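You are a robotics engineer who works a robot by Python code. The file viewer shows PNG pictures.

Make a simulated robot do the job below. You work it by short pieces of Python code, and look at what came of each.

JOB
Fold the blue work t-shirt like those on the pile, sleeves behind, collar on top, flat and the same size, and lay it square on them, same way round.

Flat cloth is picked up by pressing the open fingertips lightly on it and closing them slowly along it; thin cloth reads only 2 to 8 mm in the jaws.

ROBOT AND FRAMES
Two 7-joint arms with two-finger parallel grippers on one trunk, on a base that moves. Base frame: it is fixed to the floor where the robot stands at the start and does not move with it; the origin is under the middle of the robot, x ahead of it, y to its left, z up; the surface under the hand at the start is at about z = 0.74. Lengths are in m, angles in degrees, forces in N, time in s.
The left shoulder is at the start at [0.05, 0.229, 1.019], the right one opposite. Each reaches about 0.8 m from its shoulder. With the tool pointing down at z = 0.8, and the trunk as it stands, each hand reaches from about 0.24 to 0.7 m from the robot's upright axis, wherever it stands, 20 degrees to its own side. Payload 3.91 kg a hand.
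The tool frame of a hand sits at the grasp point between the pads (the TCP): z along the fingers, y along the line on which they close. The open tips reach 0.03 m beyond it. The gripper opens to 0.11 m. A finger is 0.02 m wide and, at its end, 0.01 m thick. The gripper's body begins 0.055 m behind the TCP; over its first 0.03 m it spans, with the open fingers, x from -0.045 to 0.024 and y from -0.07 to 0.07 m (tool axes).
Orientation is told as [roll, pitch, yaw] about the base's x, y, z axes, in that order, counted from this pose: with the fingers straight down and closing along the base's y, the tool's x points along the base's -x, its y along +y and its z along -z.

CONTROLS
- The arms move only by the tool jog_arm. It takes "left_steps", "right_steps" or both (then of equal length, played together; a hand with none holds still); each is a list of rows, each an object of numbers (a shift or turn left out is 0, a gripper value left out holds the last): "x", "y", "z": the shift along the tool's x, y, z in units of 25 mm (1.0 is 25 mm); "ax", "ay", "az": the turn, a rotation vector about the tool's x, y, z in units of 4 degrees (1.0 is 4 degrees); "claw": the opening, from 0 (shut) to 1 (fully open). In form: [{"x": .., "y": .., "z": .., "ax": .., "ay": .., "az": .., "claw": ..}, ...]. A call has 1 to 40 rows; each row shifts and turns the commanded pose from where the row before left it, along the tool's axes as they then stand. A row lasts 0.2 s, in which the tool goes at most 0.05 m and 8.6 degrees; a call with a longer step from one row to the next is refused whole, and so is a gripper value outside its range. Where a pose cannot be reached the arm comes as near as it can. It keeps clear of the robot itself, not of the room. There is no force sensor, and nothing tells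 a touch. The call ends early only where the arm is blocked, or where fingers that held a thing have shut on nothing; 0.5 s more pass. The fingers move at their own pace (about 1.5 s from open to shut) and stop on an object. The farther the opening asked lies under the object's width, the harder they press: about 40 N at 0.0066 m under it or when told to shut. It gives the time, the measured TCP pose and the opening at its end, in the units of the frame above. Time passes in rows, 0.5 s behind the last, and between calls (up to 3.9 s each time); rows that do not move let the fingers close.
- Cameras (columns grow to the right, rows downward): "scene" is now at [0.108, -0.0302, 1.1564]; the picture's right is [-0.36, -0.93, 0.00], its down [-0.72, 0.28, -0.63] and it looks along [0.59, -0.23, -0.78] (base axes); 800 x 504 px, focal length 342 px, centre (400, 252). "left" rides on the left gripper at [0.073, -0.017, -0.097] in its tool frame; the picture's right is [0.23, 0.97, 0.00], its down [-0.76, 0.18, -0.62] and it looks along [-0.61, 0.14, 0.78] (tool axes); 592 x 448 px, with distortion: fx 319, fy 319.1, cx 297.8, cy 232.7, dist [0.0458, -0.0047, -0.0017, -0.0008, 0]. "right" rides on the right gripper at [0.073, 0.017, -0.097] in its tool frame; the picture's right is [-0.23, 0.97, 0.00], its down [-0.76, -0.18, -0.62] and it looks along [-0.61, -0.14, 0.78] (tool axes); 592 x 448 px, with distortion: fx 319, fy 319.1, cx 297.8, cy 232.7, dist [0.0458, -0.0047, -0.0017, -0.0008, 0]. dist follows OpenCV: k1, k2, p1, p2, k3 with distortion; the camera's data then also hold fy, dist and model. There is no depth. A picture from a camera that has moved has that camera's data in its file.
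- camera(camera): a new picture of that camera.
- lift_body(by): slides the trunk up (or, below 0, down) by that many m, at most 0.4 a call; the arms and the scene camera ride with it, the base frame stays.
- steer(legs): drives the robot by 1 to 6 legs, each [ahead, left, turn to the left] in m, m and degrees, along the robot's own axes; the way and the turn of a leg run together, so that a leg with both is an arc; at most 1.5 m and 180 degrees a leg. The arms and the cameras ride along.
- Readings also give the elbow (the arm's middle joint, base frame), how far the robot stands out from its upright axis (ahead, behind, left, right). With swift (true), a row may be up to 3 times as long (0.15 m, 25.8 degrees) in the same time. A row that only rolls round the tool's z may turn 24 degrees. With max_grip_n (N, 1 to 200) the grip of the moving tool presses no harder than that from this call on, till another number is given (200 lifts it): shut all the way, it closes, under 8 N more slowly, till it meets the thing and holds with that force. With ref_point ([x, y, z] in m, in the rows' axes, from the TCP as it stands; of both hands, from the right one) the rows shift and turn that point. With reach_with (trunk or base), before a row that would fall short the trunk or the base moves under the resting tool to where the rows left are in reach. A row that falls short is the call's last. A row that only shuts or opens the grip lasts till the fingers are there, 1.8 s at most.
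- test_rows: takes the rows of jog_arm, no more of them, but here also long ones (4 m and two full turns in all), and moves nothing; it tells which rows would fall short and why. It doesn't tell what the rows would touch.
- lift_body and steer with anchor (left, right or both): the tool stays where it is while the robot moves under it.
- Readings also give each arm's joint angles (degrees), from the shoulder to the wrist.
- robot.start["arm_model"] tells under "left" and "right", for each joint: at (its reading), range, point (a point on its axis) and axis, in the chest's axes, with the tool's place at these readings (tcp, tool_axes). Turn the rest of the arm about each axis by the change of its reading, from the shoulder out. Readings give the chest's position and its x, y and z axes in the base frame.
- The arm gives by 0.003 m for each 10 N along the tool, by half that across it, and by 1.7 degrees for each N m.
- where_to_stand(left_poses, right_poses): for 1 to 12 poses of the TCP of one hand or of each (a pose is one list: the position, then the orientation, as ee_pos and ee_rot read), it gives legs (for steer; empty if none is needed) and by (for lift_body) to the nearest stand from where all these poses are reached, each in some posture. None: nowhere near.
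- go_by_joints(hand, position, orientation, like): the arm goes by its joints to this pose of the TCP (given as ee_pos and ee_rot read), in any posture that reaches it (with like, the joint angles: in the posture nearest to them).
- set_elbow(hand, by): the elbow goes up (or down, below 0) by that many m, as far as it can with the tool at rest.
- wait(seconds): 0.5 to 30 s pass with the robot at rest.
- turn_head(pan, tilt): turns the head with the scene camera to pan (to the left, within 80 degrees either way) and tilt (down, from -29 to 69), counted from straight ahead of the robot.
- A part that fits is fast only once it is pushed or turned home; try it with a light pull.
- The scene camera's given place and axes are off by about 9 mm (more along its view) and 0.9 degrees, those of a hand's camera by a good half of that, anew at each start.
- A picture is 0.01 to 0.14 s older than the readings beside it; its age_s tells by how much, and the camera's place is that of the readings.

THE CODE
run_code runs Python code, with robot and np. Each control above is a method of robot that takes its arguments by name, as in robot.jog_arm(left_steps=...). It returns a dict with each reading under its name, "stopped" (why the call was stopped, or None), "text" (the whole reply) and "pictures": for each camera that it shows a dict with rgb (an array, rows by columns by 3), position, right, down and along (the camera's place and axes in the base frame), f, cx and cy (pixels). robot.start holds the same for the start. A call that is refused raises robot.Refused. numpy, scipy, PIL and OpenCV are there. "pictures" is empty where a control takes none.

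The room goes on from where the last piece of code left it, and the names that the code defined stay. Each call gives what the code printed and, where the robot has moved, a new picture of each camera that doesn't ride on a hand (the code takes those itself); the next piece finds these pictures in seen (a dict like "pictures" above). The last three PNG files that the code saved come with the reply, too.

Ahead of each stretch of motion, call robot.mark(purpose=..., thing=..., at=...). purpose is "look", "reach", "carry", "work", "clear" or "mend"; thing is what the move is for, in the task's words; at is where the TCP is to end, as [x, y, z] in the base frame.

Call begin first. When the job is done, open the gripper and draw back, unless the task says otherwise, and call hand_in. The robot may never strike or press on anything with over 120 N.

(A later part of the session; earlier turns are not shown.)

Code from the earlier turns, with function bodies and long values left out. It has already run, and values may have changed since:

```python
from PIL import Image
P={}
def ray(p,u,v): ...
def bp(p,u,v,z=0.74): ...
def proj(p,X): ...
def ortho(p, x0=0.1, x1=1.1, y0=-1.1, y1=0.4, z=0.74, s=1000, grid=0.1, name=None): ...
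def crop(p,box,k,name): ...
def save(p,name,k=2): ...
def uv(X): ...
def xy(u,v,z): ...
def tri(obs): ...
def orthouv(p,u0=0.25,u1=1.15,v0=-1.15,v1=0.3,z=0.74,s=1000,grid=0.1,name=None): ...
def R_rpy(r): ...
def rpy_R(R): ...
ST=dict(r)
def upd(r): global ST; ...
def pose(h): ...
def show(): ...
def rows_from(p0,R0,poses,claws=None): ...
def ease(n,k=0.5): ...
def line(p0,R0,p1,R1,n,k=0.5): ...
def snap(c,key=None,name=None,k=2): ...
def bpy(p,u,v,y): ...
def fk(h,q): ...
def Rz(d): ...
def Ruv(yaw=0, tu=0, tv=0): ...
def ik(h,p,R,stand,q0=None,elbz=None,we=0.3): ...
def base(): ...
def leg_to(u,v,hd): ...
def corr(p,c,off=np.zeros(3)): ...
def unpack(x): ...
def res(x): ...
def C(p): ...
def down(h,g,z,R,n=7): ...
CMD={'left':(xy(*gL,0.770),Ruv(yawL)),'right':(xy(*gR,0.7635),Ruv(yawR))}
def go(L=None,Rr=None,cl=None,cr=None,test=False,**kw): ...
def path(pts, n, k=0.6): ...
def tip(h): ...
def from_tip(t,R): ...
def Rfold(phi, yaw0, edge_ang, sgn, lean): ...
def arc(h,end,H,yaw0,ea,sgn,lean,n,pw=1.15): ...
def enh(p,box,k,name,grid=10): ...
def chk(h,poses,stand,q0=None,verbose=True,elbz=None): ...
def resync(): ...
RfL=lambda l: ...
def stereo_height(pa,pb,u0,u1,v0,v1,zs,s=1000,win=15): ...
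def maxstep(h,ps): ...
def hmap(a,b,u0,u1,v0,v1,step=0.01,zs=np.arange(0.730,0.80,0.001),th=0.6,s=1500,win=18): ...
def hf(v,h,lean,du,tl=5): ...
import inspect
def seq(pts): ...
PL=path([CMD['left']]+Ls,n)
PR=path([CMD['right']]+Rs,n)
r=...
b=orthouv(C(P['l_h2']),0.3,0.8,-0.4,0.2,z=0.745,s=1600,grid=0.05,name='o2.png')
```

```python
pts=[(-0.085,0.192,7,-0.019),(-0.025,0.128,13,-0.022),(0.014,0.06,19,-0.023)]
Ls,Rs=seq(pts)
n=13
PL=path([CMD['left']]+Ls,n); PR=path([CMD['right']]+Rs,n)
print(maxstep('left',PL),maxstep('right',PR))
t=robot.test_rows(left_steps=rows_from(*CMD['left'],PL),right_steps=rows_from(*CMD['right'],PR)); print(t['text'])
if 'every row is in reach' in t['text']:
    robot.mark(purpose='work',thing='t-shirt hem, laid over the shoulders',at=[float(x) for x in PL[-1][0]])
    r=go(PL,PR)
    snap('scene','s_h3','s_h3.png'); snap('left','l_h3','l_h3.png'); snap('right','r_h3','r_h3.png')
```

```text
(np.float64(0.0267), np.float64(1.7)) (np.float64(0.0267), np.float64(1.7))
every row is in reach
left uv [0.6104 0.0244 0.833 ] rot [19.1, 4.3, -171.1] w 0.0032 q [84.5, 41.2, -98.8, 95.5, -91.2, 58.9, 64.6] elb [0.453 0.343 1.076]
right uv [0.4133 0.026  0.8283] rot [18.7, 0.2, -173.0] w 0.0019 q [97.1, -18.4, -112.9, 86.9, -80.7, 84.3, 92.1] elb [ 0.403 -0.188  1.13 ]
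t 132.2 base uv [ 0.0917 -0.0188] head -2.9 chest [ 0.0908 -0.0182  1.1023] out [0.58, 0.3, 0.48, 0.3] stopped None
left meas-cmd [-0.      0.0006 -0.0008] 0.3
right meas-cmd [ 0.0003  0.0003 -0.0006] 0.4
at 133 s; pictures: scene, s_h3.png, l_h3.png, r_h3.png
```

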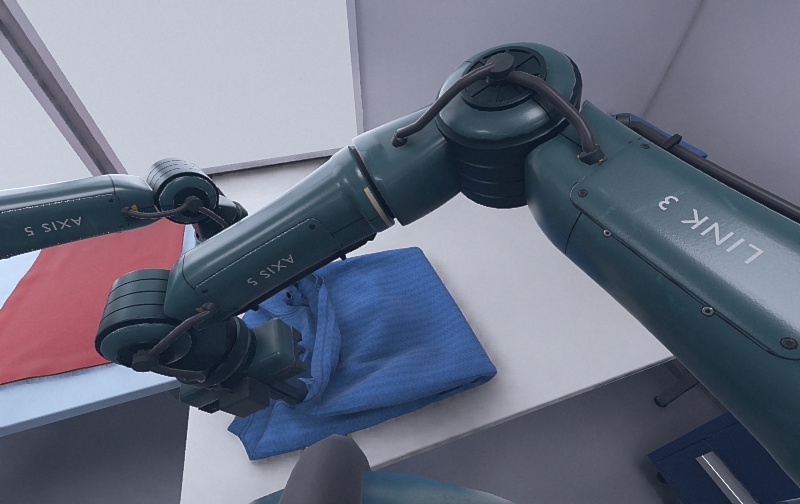

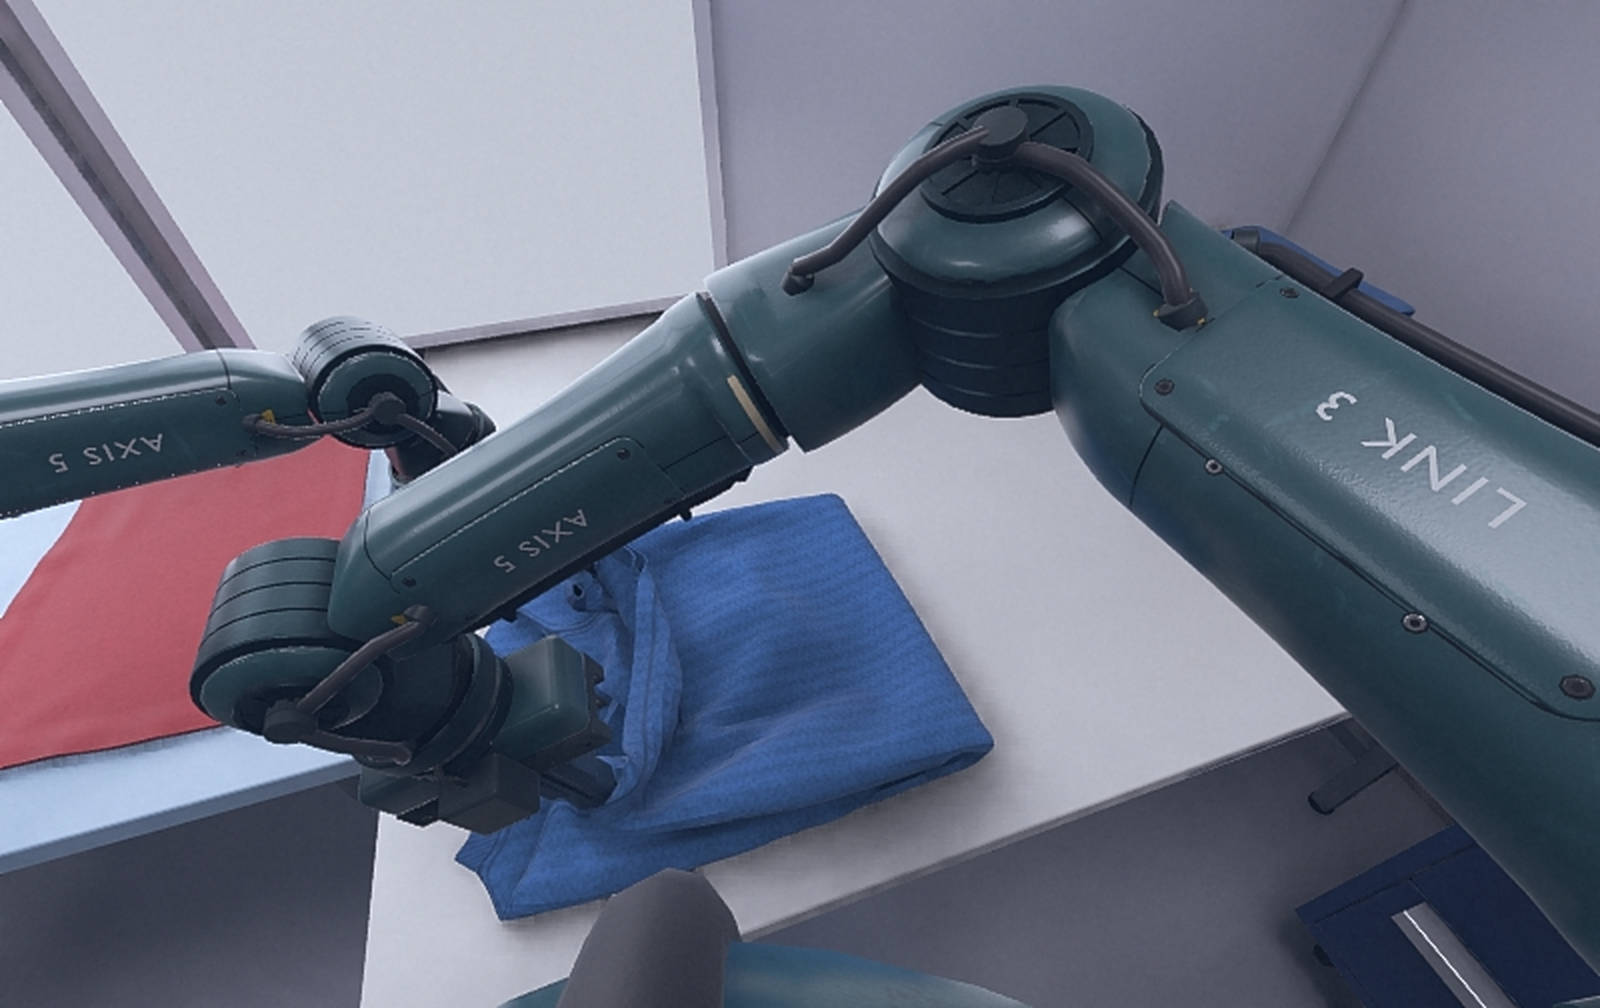

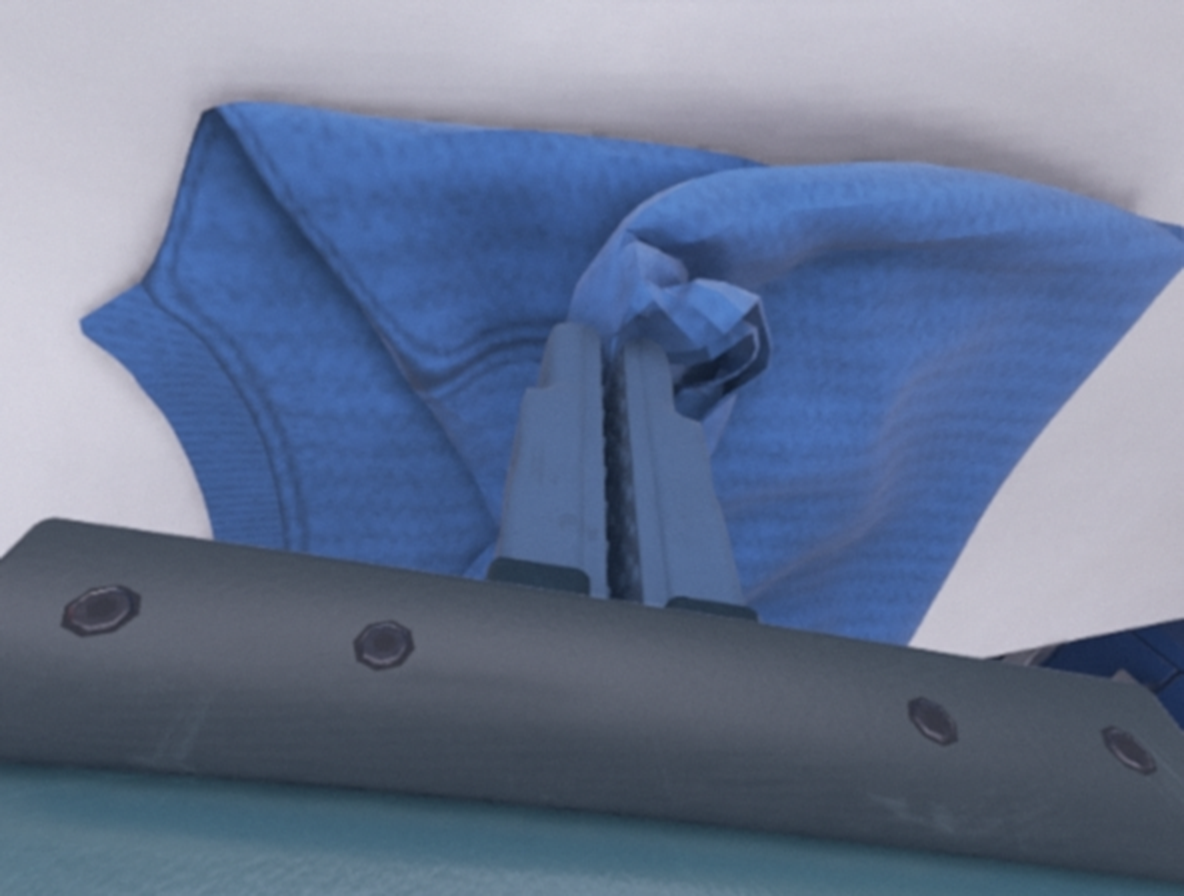

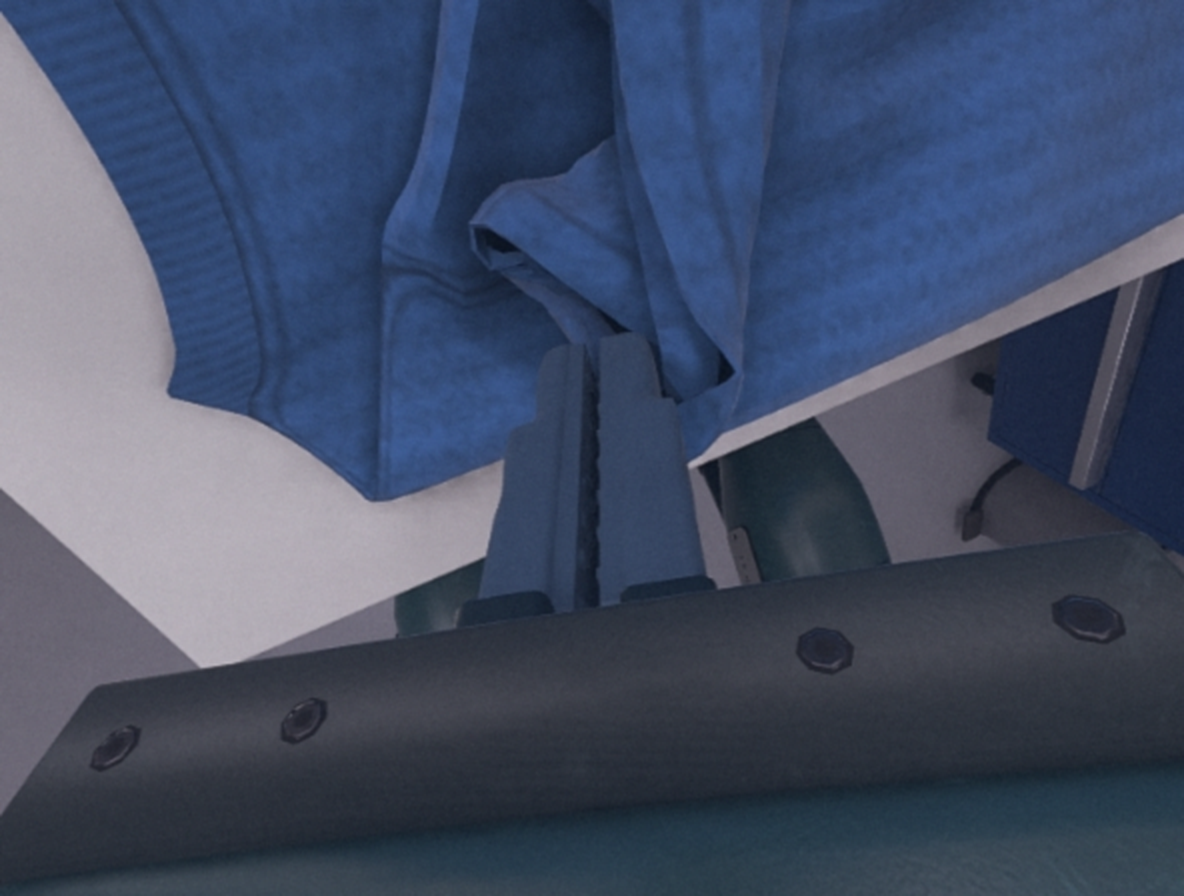

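```python
a=orthouv(C(P['s_h3']),0.3,0.8,-0.4,0.2,z=0.755,s=1600,grid=0.05,name='o1.png')
enh(P['s_h3'],(220,230,510,470),5,'e1.png')
b=orthouv(C(P['l_h3']),0.3,0.8,-0.4,0.2,z=0.755,s=1600,grid=0.05,name='o2.png')
```

```text
at 133 s; pictures: o1.png, e1.png, o2.png
```

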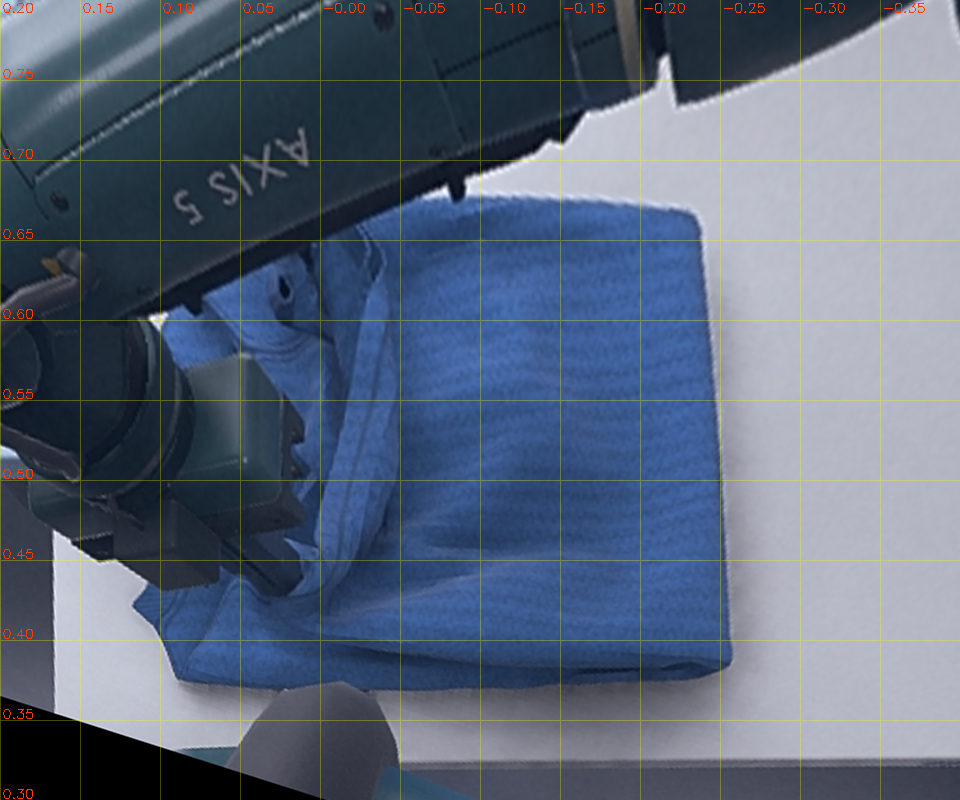

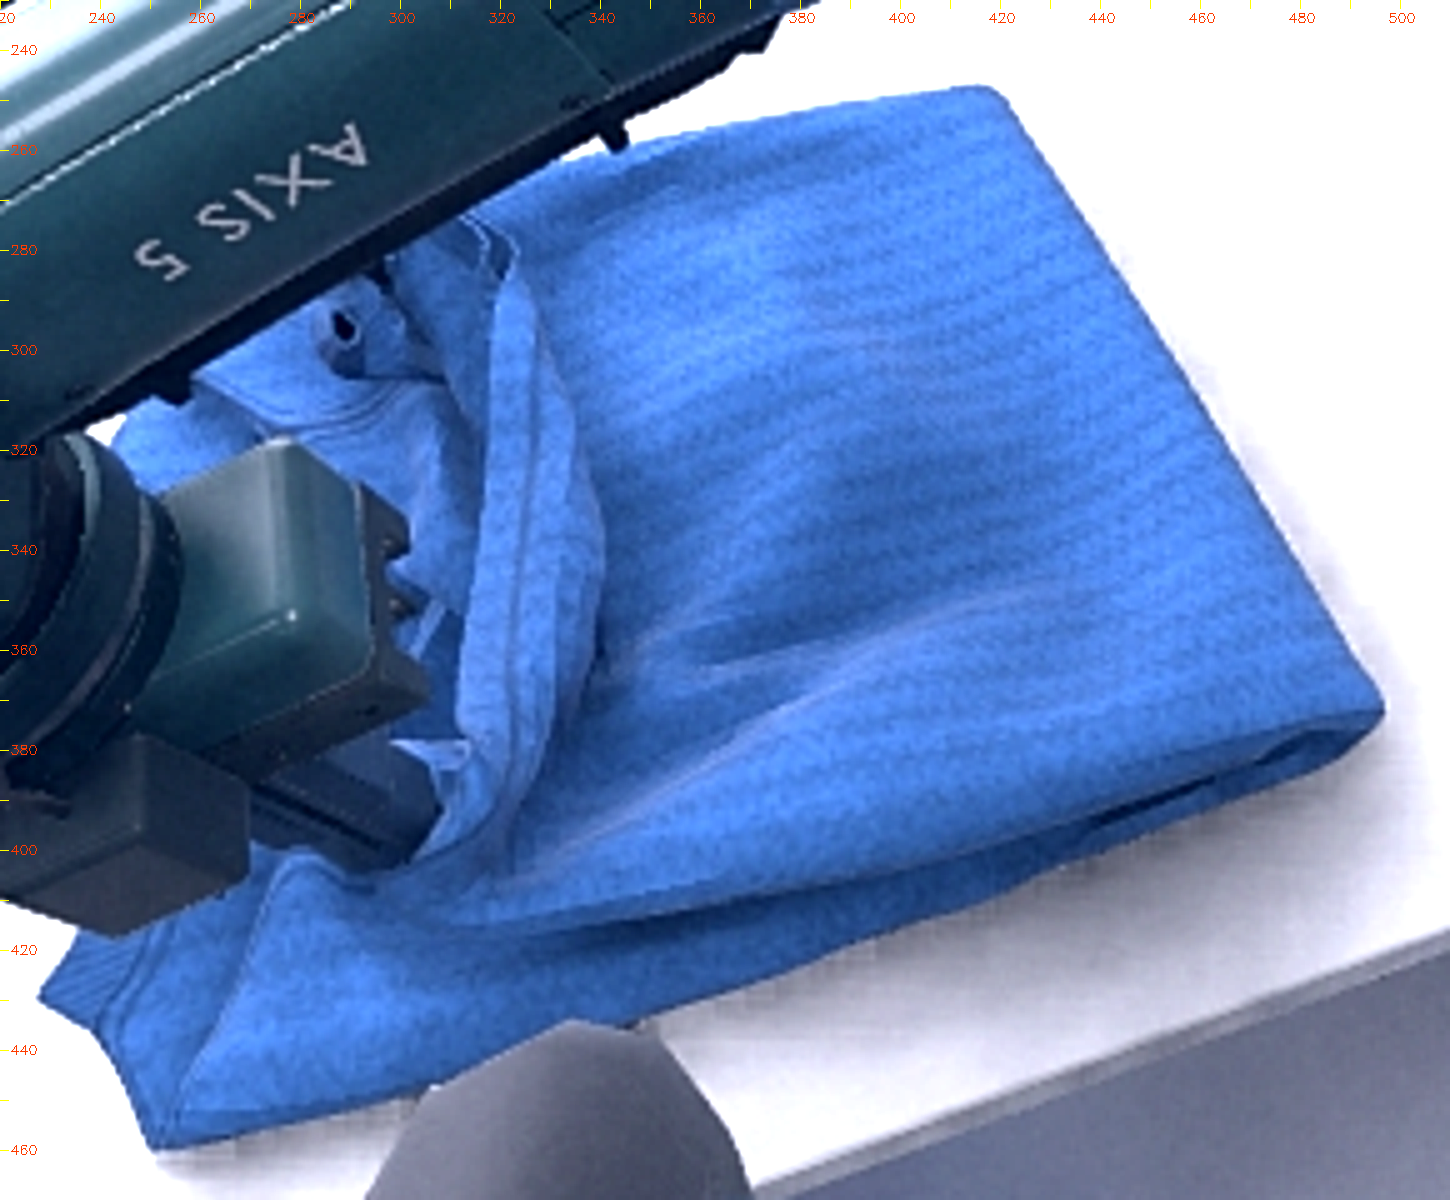

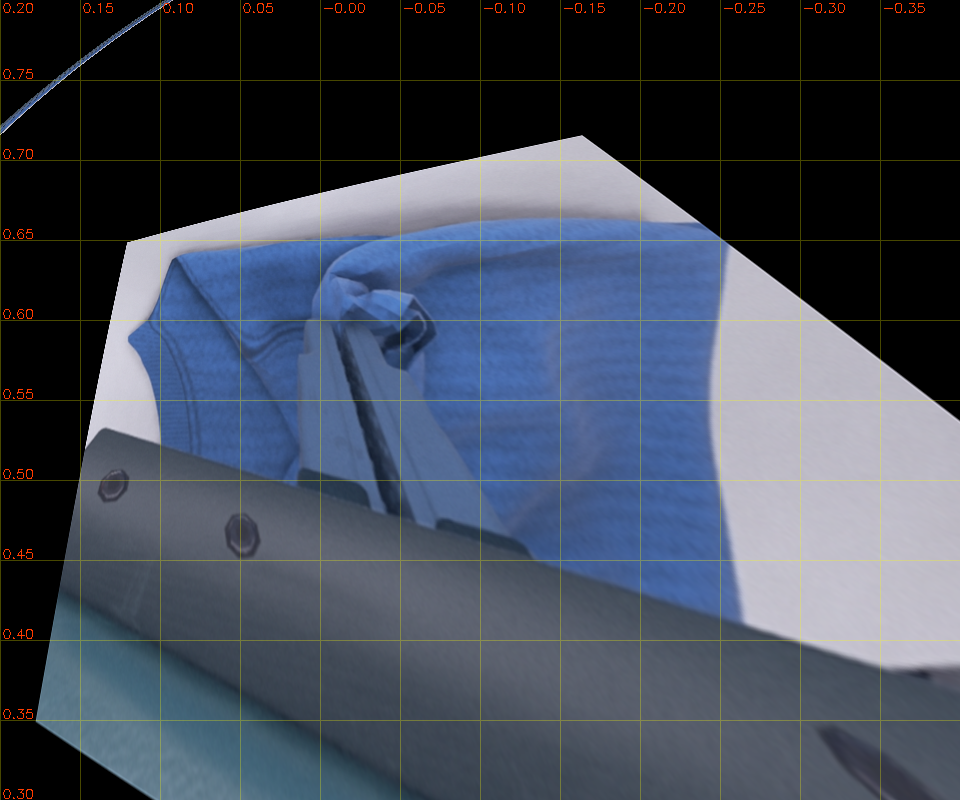

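```python
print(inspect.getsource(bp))
p=C(P['r_h2'])
for px,z in [((240,178),0.03),((228,180),0.03),((250,177),0.03),((68,216),0.735),((195,190),0.45),((195,230),0.6)]:
    print(px,z,uv(bp(p,px,z)).round(3))
p=C(P['s_h2'])
for px,z in [((660,405),0.03),((700,380),0.03)]:
    print(px,z,uv(bp(p,px,z)).round(3))
crop(P['r_h2'],(140,140,340,340),5,'c1.png') if True else None
for hd in (-10,-4,0,4,8):
    st=(0.09,-0.02,hd,1.10)
    out=[]
    for lean in (25,35,45,55):
        l,_=hf(0.035,0.028,lean,-0.023); _,r=hf(0.048,0.03,lean,-0.023)
        wl,ql=chk('left',[l],st,verbose=False); wr,qr=chk('right',[r],st,verbose=False)
        out.append((lean,round(wl,3),round(wr,3),int(qr[1]),int(qr[5])))
    print(hd,out)
```

```text
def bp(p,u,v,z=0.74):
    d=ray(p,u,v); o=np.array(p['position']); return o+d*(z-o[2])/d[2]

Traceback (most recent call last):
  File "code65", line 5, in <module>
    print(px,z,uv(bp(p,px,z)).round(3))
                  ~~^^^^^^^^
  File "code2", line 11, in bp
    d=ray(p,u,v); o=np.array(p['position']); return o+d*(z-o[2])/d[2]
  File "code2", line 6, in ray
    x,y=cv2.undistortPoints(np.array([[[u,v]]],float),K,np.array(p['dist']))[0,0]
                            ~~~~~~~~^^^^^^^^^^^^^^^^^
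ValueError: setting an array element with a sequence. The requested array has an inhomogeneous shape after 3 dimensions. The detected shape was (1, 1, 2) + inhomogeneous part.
at 133 s; pictures: none, as the robot has not moved
```

```python
p=C(P['r_h2'])
for px,z in [((240,178),0.03),((228,180),0.03),((250,177),0.03),((68,216),0.735),((195,190),0.45),((195,230),0.6)]:
    print(px,z,uv(bp(p,*px,z)).round(3))
p=C(P['s_h2'])
for px,z in [((660,405),0.03),((700,380),0.03)]:
    print(px,z,uv(bp(p,*px,z)).round(3))
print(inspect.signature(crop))
im=Image.fromarray(P['r_h2']['rgb']).crop((140,140,340,340)).resize((1000,1000),Image.BICUBIC); im=Image.fromarray(np.clip(np.array(im)*1.8,0,255).astype(np.uint8)); im.save('c1.png')
for hd in (-10,-4,0,4,8):
    st=(0.09,-0.02,hd,1.10)
    out=[]
    for lean in (25,35,45,55):
        l,_=hf(0.035,0.028,lean,-0.023); _,r=hf(0.048,0.03,lean,-0.023)
        wl,ql=chk('left',[l],st,verbose=False); wr,qr=chk('right',[r],st,verbose=False)
        out.append((lean,round(float(wl),3),round(float(wr),3),int(qr[1]),int(qr[5])))
    print(hd,out)
```

```text
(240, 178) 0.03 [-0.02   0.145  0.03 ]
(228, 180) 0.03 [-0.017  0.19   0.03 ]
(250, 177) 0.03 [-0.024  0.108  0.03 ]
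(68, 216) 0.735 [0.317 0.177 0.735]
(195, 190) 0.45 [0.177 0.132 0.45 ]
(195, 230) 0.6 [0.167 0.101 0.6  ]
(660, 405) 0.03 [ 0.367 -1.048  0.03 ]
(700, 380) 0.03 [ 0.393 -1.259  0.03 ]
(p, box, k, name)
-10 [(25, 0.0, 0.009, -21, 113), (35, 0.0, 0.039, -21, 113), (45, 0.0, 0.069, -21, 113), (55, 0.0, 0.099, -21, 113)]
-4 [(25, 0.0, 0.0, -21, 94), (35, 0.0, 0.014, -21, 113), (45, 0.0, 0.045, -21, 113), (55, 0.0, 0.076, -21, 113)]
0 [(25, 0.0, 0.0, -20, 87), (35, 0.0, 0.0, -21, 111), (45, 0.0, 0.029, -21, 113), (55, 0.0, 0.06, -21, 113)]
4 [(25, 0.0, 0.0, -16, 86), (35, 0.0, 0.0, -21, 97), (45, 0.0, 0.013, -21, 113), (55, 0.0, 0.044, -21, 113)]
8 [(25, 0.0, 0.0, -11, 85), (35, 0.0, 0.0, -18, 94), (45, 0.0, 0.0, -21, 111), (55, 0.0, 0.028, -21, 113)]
at 133 s; pictures: c1.png
```

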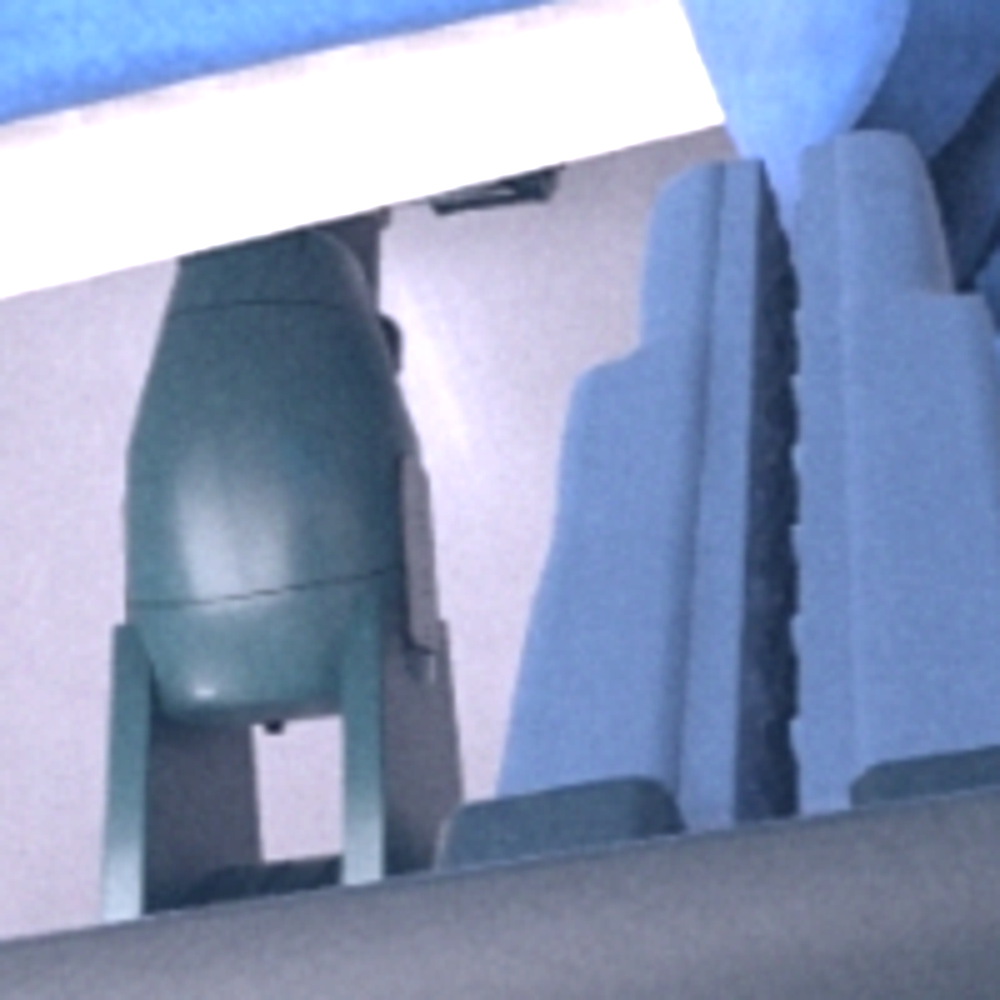

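```python
l1,_=hf(0.026,0.042,33,-0.023); _,r1=hf(0.032,0.045,21,-0.027)
l2,_=hf(0.034,0.026,46,-0.023); _,r2=hf(0.044,0.029,21,-0.030)
n=7
PL=path([CMD['left'],l1,l2],n); PR=path([CMD['right'],r1,r2],n)
print(maxstep('left',PL),maxstep('right',PR))
t=robot.test_rows(left_steps=rows_from(*CMD['left'],PL),right_steps=rows_from(*CMD['right'],PR)); print(t['text'])
if 'every row is in reach' in t['text']:
    robot.mark(purpose='work',thing='t-shirt hem, laid over the shoulders',at=[float(x) for x in PL[-1][0]])
    r=go(PL,PR)
    snap('scene','s_h4'); snap('left','l_h4','l_h4.png'); snap('right','r_h4','r_h4.png')
    enh(P['s_h4'],(220,230,510,470),5,'e1.png')
```

```text
(np.float64(0.0099), np.float64(5.1)) (np.float64(0.0084), np.float64(0.6))
every row is in reach
left uv [0.6107 0.0563 0.7922] rot [46.2, 3.8, -170.5] w 0.0032 q [65.4, 53.2, -88.3, 91.8, -66.1, 38.4, 27.4] elb [0.401 0.4   1.018]
right uv [0.4059 0.0567 0.7979] rot [20.9, 0.0, -172.9] w 0.0019 q [84.8, -23.5, -109.8, 77.4, -90.2, 92.6, 91.9] elb [ 0.396 -0.16   1.07 ]
t 134.5 base uv [ 0.0917 -0.0188] head -2.9 chest [ 0.0907 -0.0183  1.1019] out [0.57, 0.3, 0.53, 0.3] stopped None
left meas-cmd [ 0.0001  0.0007 -0.    ] 0.1
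right meas-cmd [-0.0001 -0.0001  0.0004] 0.1
at 135 s; pictures: scene, l_h4.png, r_h4.png, e1.png
```

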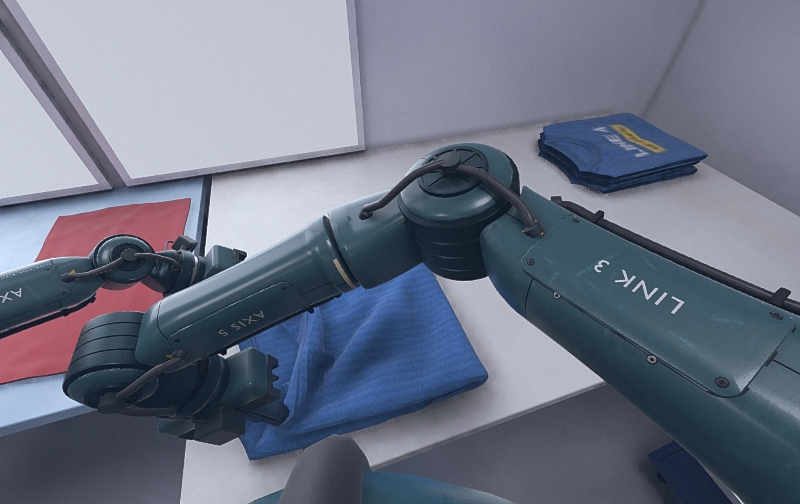

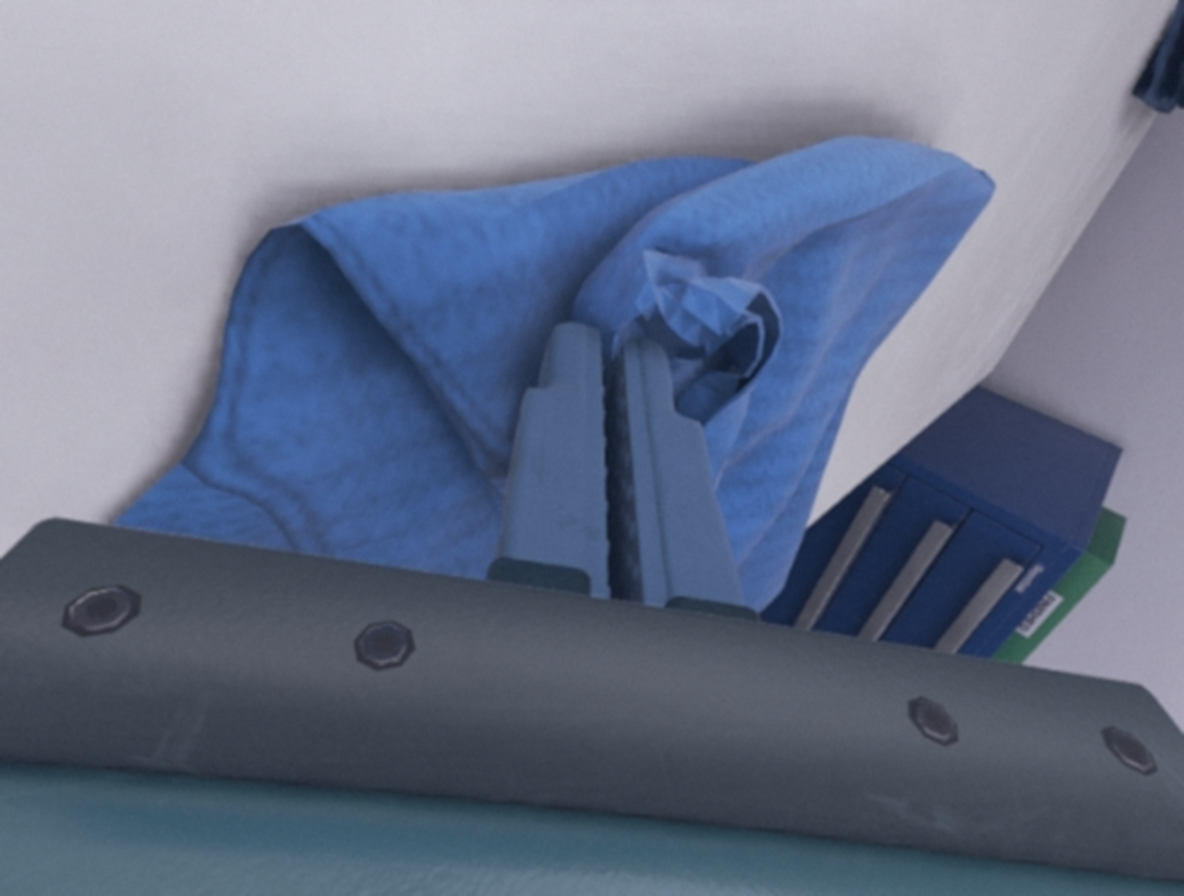

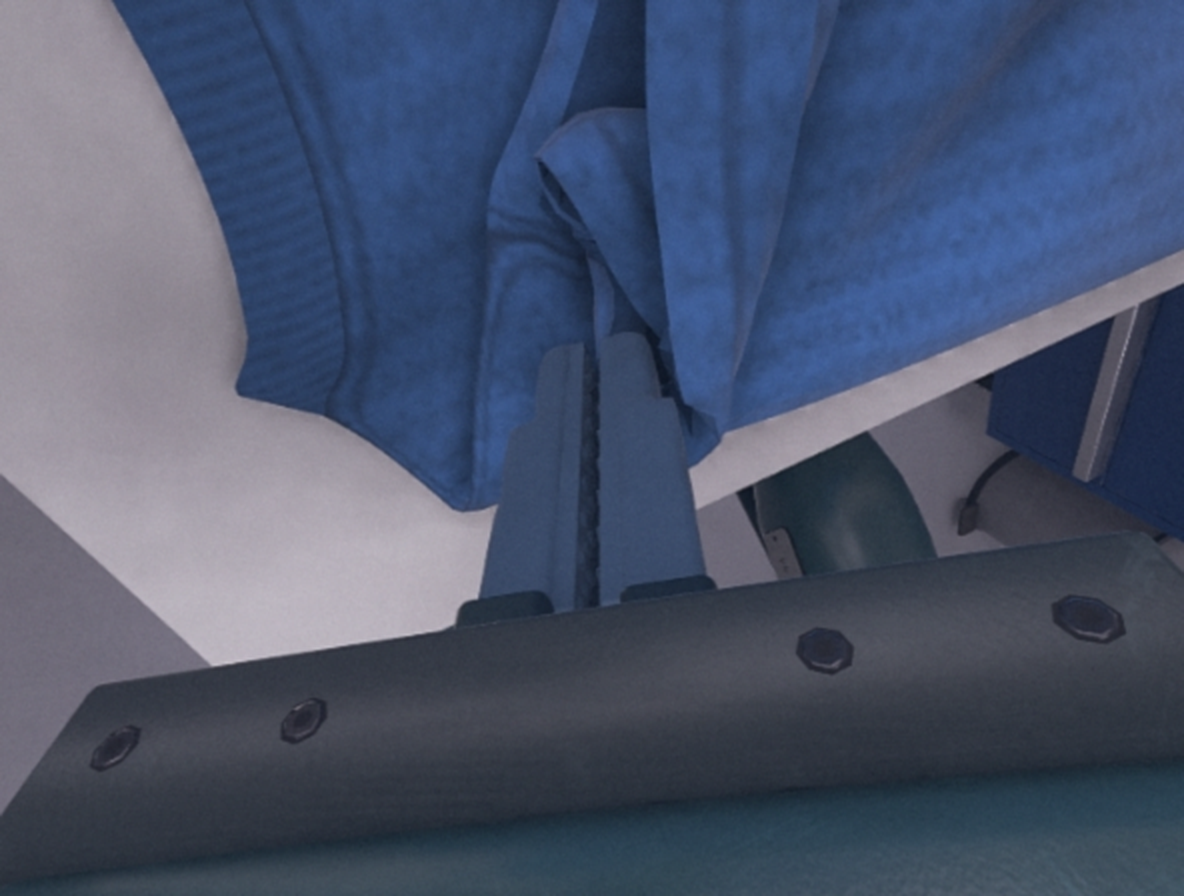

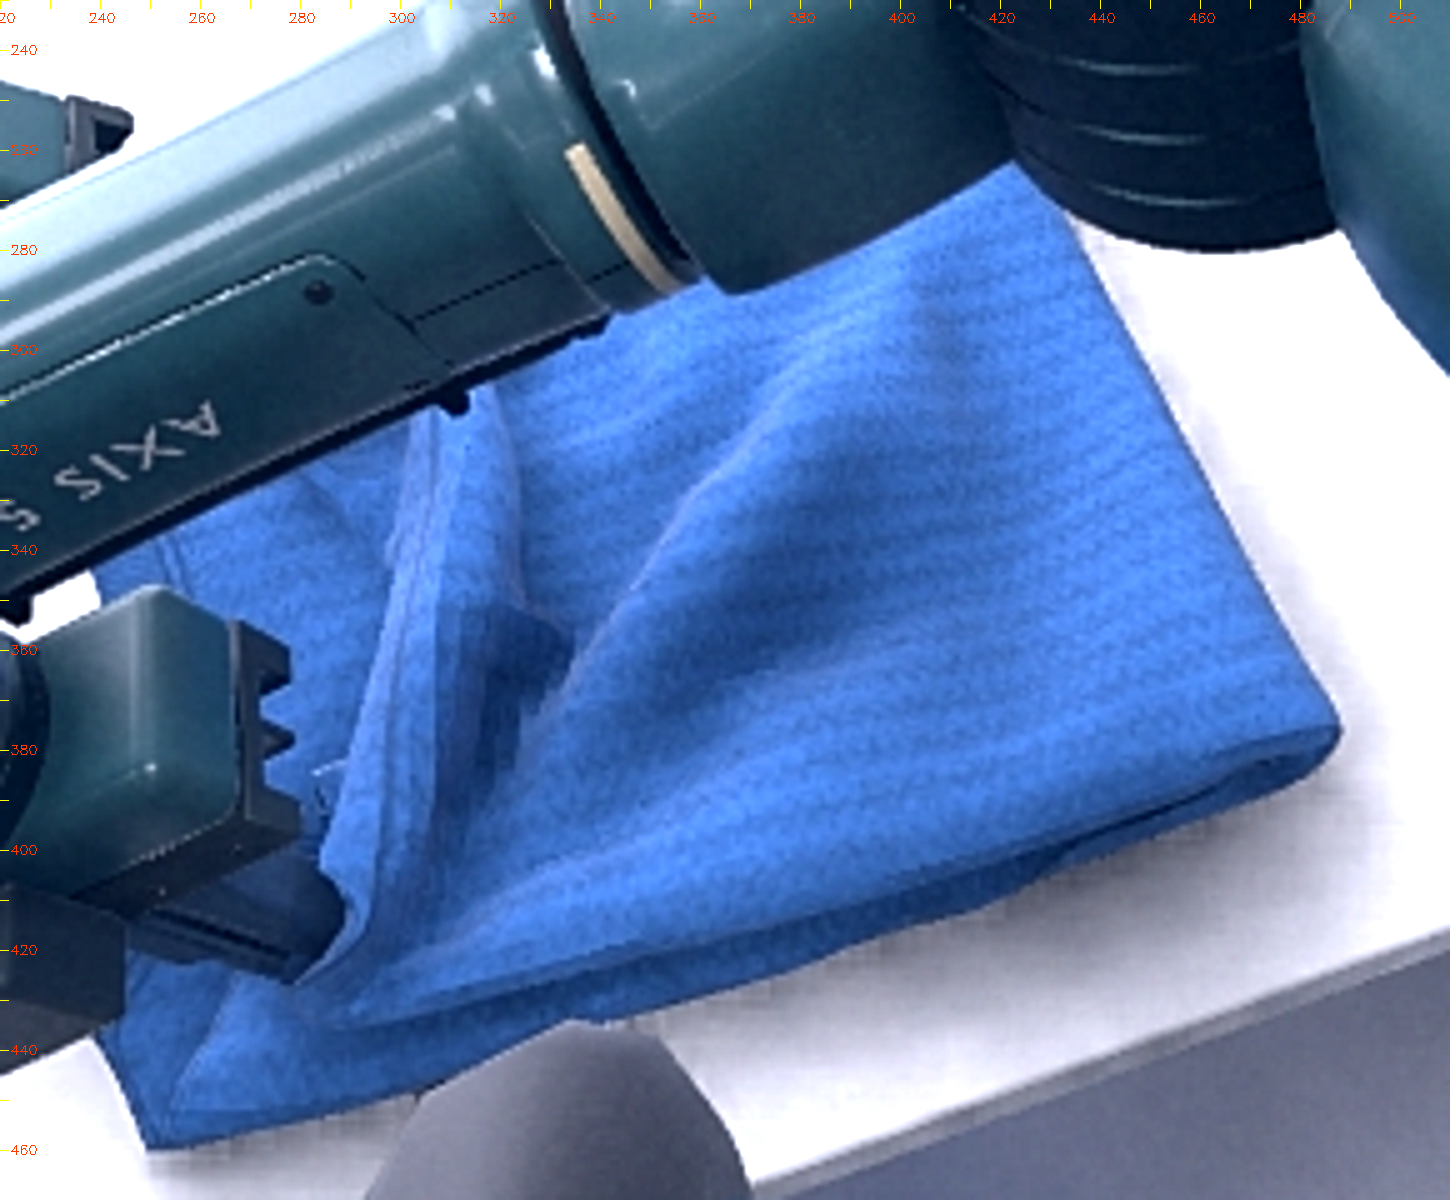

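```python
a=orthouv(C(P['s_h4']),0.3,0.8,-0.4,0.2,z=0.755,s=1600,grid=0.05,name='o1.png')
stA=(0.12,-0.09,-5,1.10); stB=(0.19,-0.53,-12,1.08)
for h,vv,vp in(('left',0.02,-0.79),('right',-0.19,-1.0)):
    for yaw in (90,270):
        print(h,yaw)
        q=np.array(ST[h+'_joint angles'],float)
        # continuous turn from 180
        for y in np.linspace(180,yaw,4):
            q,e,ea,el=ik(h,*from_tip((0.64,vv,0.85),Ruv(y,0,0)),stA,q0=q)
        for st,t,tu in [(stA,(0.635,vv,0.745),-7),(stA,(0.50,vv,0.98),15),(stA,(0.5,vv,1.10),45),(stB,(0.7,vp,1.12),60),(stB,(0.90,vp,1.10),75),(stB,(0.83,vp,0.93),70),(stB,(0.745,vp,0.80),60)]:
            q,e,ea,el=ik(h,*from_tip(t,Ruv(yaw,tu,0)),st,q0=q)
            print('  ',t,tu,q.round(0),round(e,3),round(ea,1),el.round(2))
```

```text
left 90
   (0.635, 0.02, 0.745) -7 [  83.   28. -104.   76.  -86.   75.  -37.] 0.0 0.0 [0.48 0.24 1.06]
   (0.5, 0.02, 0.98) 15 [110.  45. -91. 130. -85.  91.  -0.] 0.0 0.0 [0.43 0.32 1.18]
   (0.5, 0.02, 1.1) 45 [126.  44. -83. 140. -93.  99.   9.] 0.0 0.0 [0.4  0.32 1.24]
   (0.7, -0.79, 1.12) 60 [ 123.  -20.  -99.   62. -113.   89.    2.] 0.0 0.0 [ 0.5  -0.49  1.23]
   (0.9, -0.79, 1.1) 75 [  99.  -22.  -90.   29. -154.   63.  -13.] 0.016 3.7 [ 0.53 -0.51  1.12]
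   (0.83, -0.79, 0.93) 70 [  83.  -22.  -96.   41. -163.   74.    2.] 0.001 0.1 [ 0.53 -0.51  1.04]
   (0.745, -0.79, 0.8) 60 [  71.  -22. -100.   50. -163.   80.   10.] 0.0 0.0 [ 0.52 -0.5   0.98]
left 270
   (0.635, 0.02, 0.745) -7 [  86.   27. -110.   76.  -82.   72.  142.] 0.0 0.0 [0.48 0.23 1.07]
   (0.5, 0.02, 0.98) 15 [ 151.   31. -135.  130.  -67.   56.  171.] 0.0 0.0 [0.35 0.27 1.33]
   (0.5, 0.02, 1.1) 45 [ 169.   39. -127.  135.  -74.   64.  171.] 0.015 8.1 [0.27 0.31 1.34]
   (0.7, -0.79, 1.12) 60 [ 104.  -21.  -76.   62. -145.  103.  171.] 0.0 0.0 [ 0.53 -0.5   1.15]
   (0.9, -0.79, 1.1) 75 [  99.  -22.  -90.   29. -154.   63.  167.] 0.016 3.7 [ 0.53 -0.51  1.12]
   (0.83, -0.79, 0.93) 70 [  82.  -22.  -88.   39. -163.   73.  171.] 0.007 6.6 [ 0.53 -0.51  1.04]
   (0.745, -0.79, 0.8) 60 [  69.  -22.  -88.   46. -163.   79.  171.] 0.013 11.7 [ 0.51 -0.5   0.98]
right 90
   (0.635, -0.19, 0.745) -7 [  83.   10. -107.   61.  -82.   76.  135.] 0.0 0.0 [ 0.45 -0.38  1.06]
   (0.5, -0.19, 0.98) 15 [ 134.   26. -116.  121.  -73.   65.  171.] 0.0 0.0 [ 0.35 -0.46  1.29]
   (0.5, -0.19, 1.1) 45 [ 169.   22. -128.  129.  -70.   50.  171.] 0.009 5.6 [ 0.21 -0.43  1.39]
   (0.7, -1.0, 1.12) 60 [ 155.   63. -146.  100.  -84.   34.  112.] 0.0 0.0 [ 0.21 -1.04  1.21]
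   (0.9, -1.0, 1.1) 75 [ 113.   38. -122.   57.  -72.   11.   96.] 0.0 0.0 [ 0.39 -0.99  1.17]
   (0.83, -1.0, 0.93) 70 [  79.   55.  -86.   79. -135.   17.  133.] 0.0 0.0 [ 0.33 -1.04  1.04]
   (0.745, -1.0, 0.8) 60 [  62.   63.  -82.   88. -148.   18.  142.] 0.0 0.0 [ 0.27 -1.05  1.01]
right 270
   (0.635, -0.19, 0.745) -7 [  80.   11. -100.   61.  -88.   80.  -45.] 0.0 0.0 [ 0.45 -0.39  1.04]
   (0.5, -0.19, 0.98) 15 [105.  31. -87. 121. -88.  92.  -5.] 0.0 0.0 [ 0.4  -0.49  1.17]
   (0.5, -0.19, 1.1) 45 [119.  32. -79. 133. -99.  97.   5.] 0.0 0.0 [ 0.37 -0.49  1.24]
   (0.7, -1.0, 1.12) 60 [ 106.   72.  -82.  100. -100.   55.  -69.] 0.0 0.0 [ 0.24 -1.07  1.11]
   (0.9, -1.0, 1.1) 75 [  94.   41.  -82.   57. -102.   26.  -81.] 0.0 0.0 [ 0.39 -1.    1.1 ]
   (0.83, -1.0, 0.93) 70 [  70.   54.  -72.   79. -131.   21.  -59.] 0.0 0.0 [ 0.33 -1.04  1.02]
   (0.745, -1.0, 0.8) 60 [  53.   62.  -70.   88. -143.   21.  -49.] 0.0 0.0 [ 0.27 -1.05  0.99]
at 135 s; pictures: o1.png
```

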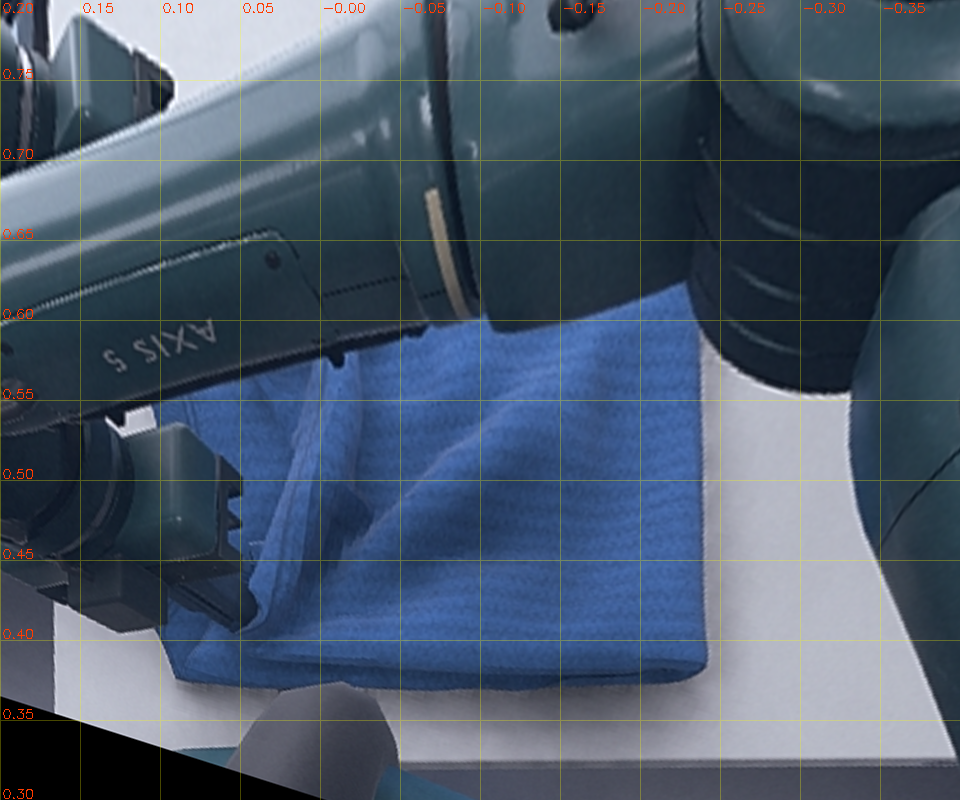

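```python
pl,Rl=CMD['left']; pr,Rr_=CMD['right']
L1=(pl-Rl[:,2]*0.04,Rl); R1=(pr-Rr_[:,2]*0.05,Rr_)
Lh=from_tip((0.63,0.085,0.87),Ruv(165,0,-15)); Rh=from_tip((0.55,-0.26,0.90),Ruv(180,0,0))
Rm=from_tip((0.43,-0.02,0.875),Ruv(180,0,-12))
PL=[CMD['left']]*1+line(CMD['left'],L1,3)+path([L1,Lh],13) if False else None
```

```text
at 135 s; pictures: none, as the robot has not moved
```

```python
PL=[CMD['left']]*2+path([CMD['left'],L1,Lh],16)
PR=[CMD['right']]*2+path([CMD['right'],R1,Rm,Rh],16)
print(maxstep('left',PL),maxstep('right',PR))
cl=[0.2]*7+[0.5]*11
t=robot.test_rows(left_steps=rows_from(*CMD['left'],PL),right_steps=rows_from(*CMD['right'],PR)); print(t['text'])
if 'every row is in reach' in t['text']:
    robot.mark(purpose='clear',thing='t-shirt hem',at=[float(x) for x in PL[-1][0]])
    r=go(PL,PR,cl,cl)
    snap('scene','s_h5'); snap('left','l_h5','l_h5.png'); snap('right','r_h5','r_h5.png')
    enh(P['s_h5'],(220,230,510,470),5,'e1.png')
```

```text
(np.float64(0.0101), np.float64(3.8)) (np.float64(0.0379), np.float64(2.6))
every row is in reach
left uv [0.6295 0.0932 0.8995] rot [14.4, 3.9, 172.5] w 0.0551 q [89.3, 47.5, -92.9, 91.5, -81.5, 74.6, 37.5] elb [0.437 0.373 1.101]
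right uv [ 0.5499 -0.2603  0.9296] rot [0.1, -0.2, -172.8] w 0.0548 q [90.4, 36.5, -87.9, 92.7, -89.5, 92.6, 46.2] elb [ 0.329 -0.462  1.107]
t 139.6 base uv [ 0.0917 -0.0188] head -2.9 chest [ 0.0907 -0.0182  1.1046] out [0.61, 0.3, 0.51, 0.46] stopped None
left meas-cmd [-0.0005  0.0004  0.0005] 0.1
right meas-cmd [-0.0001 -0.0003 -0.0004] 0.3
at 140 s; pictures: scene, l_h5.png, r_h5.png, e1.png
```

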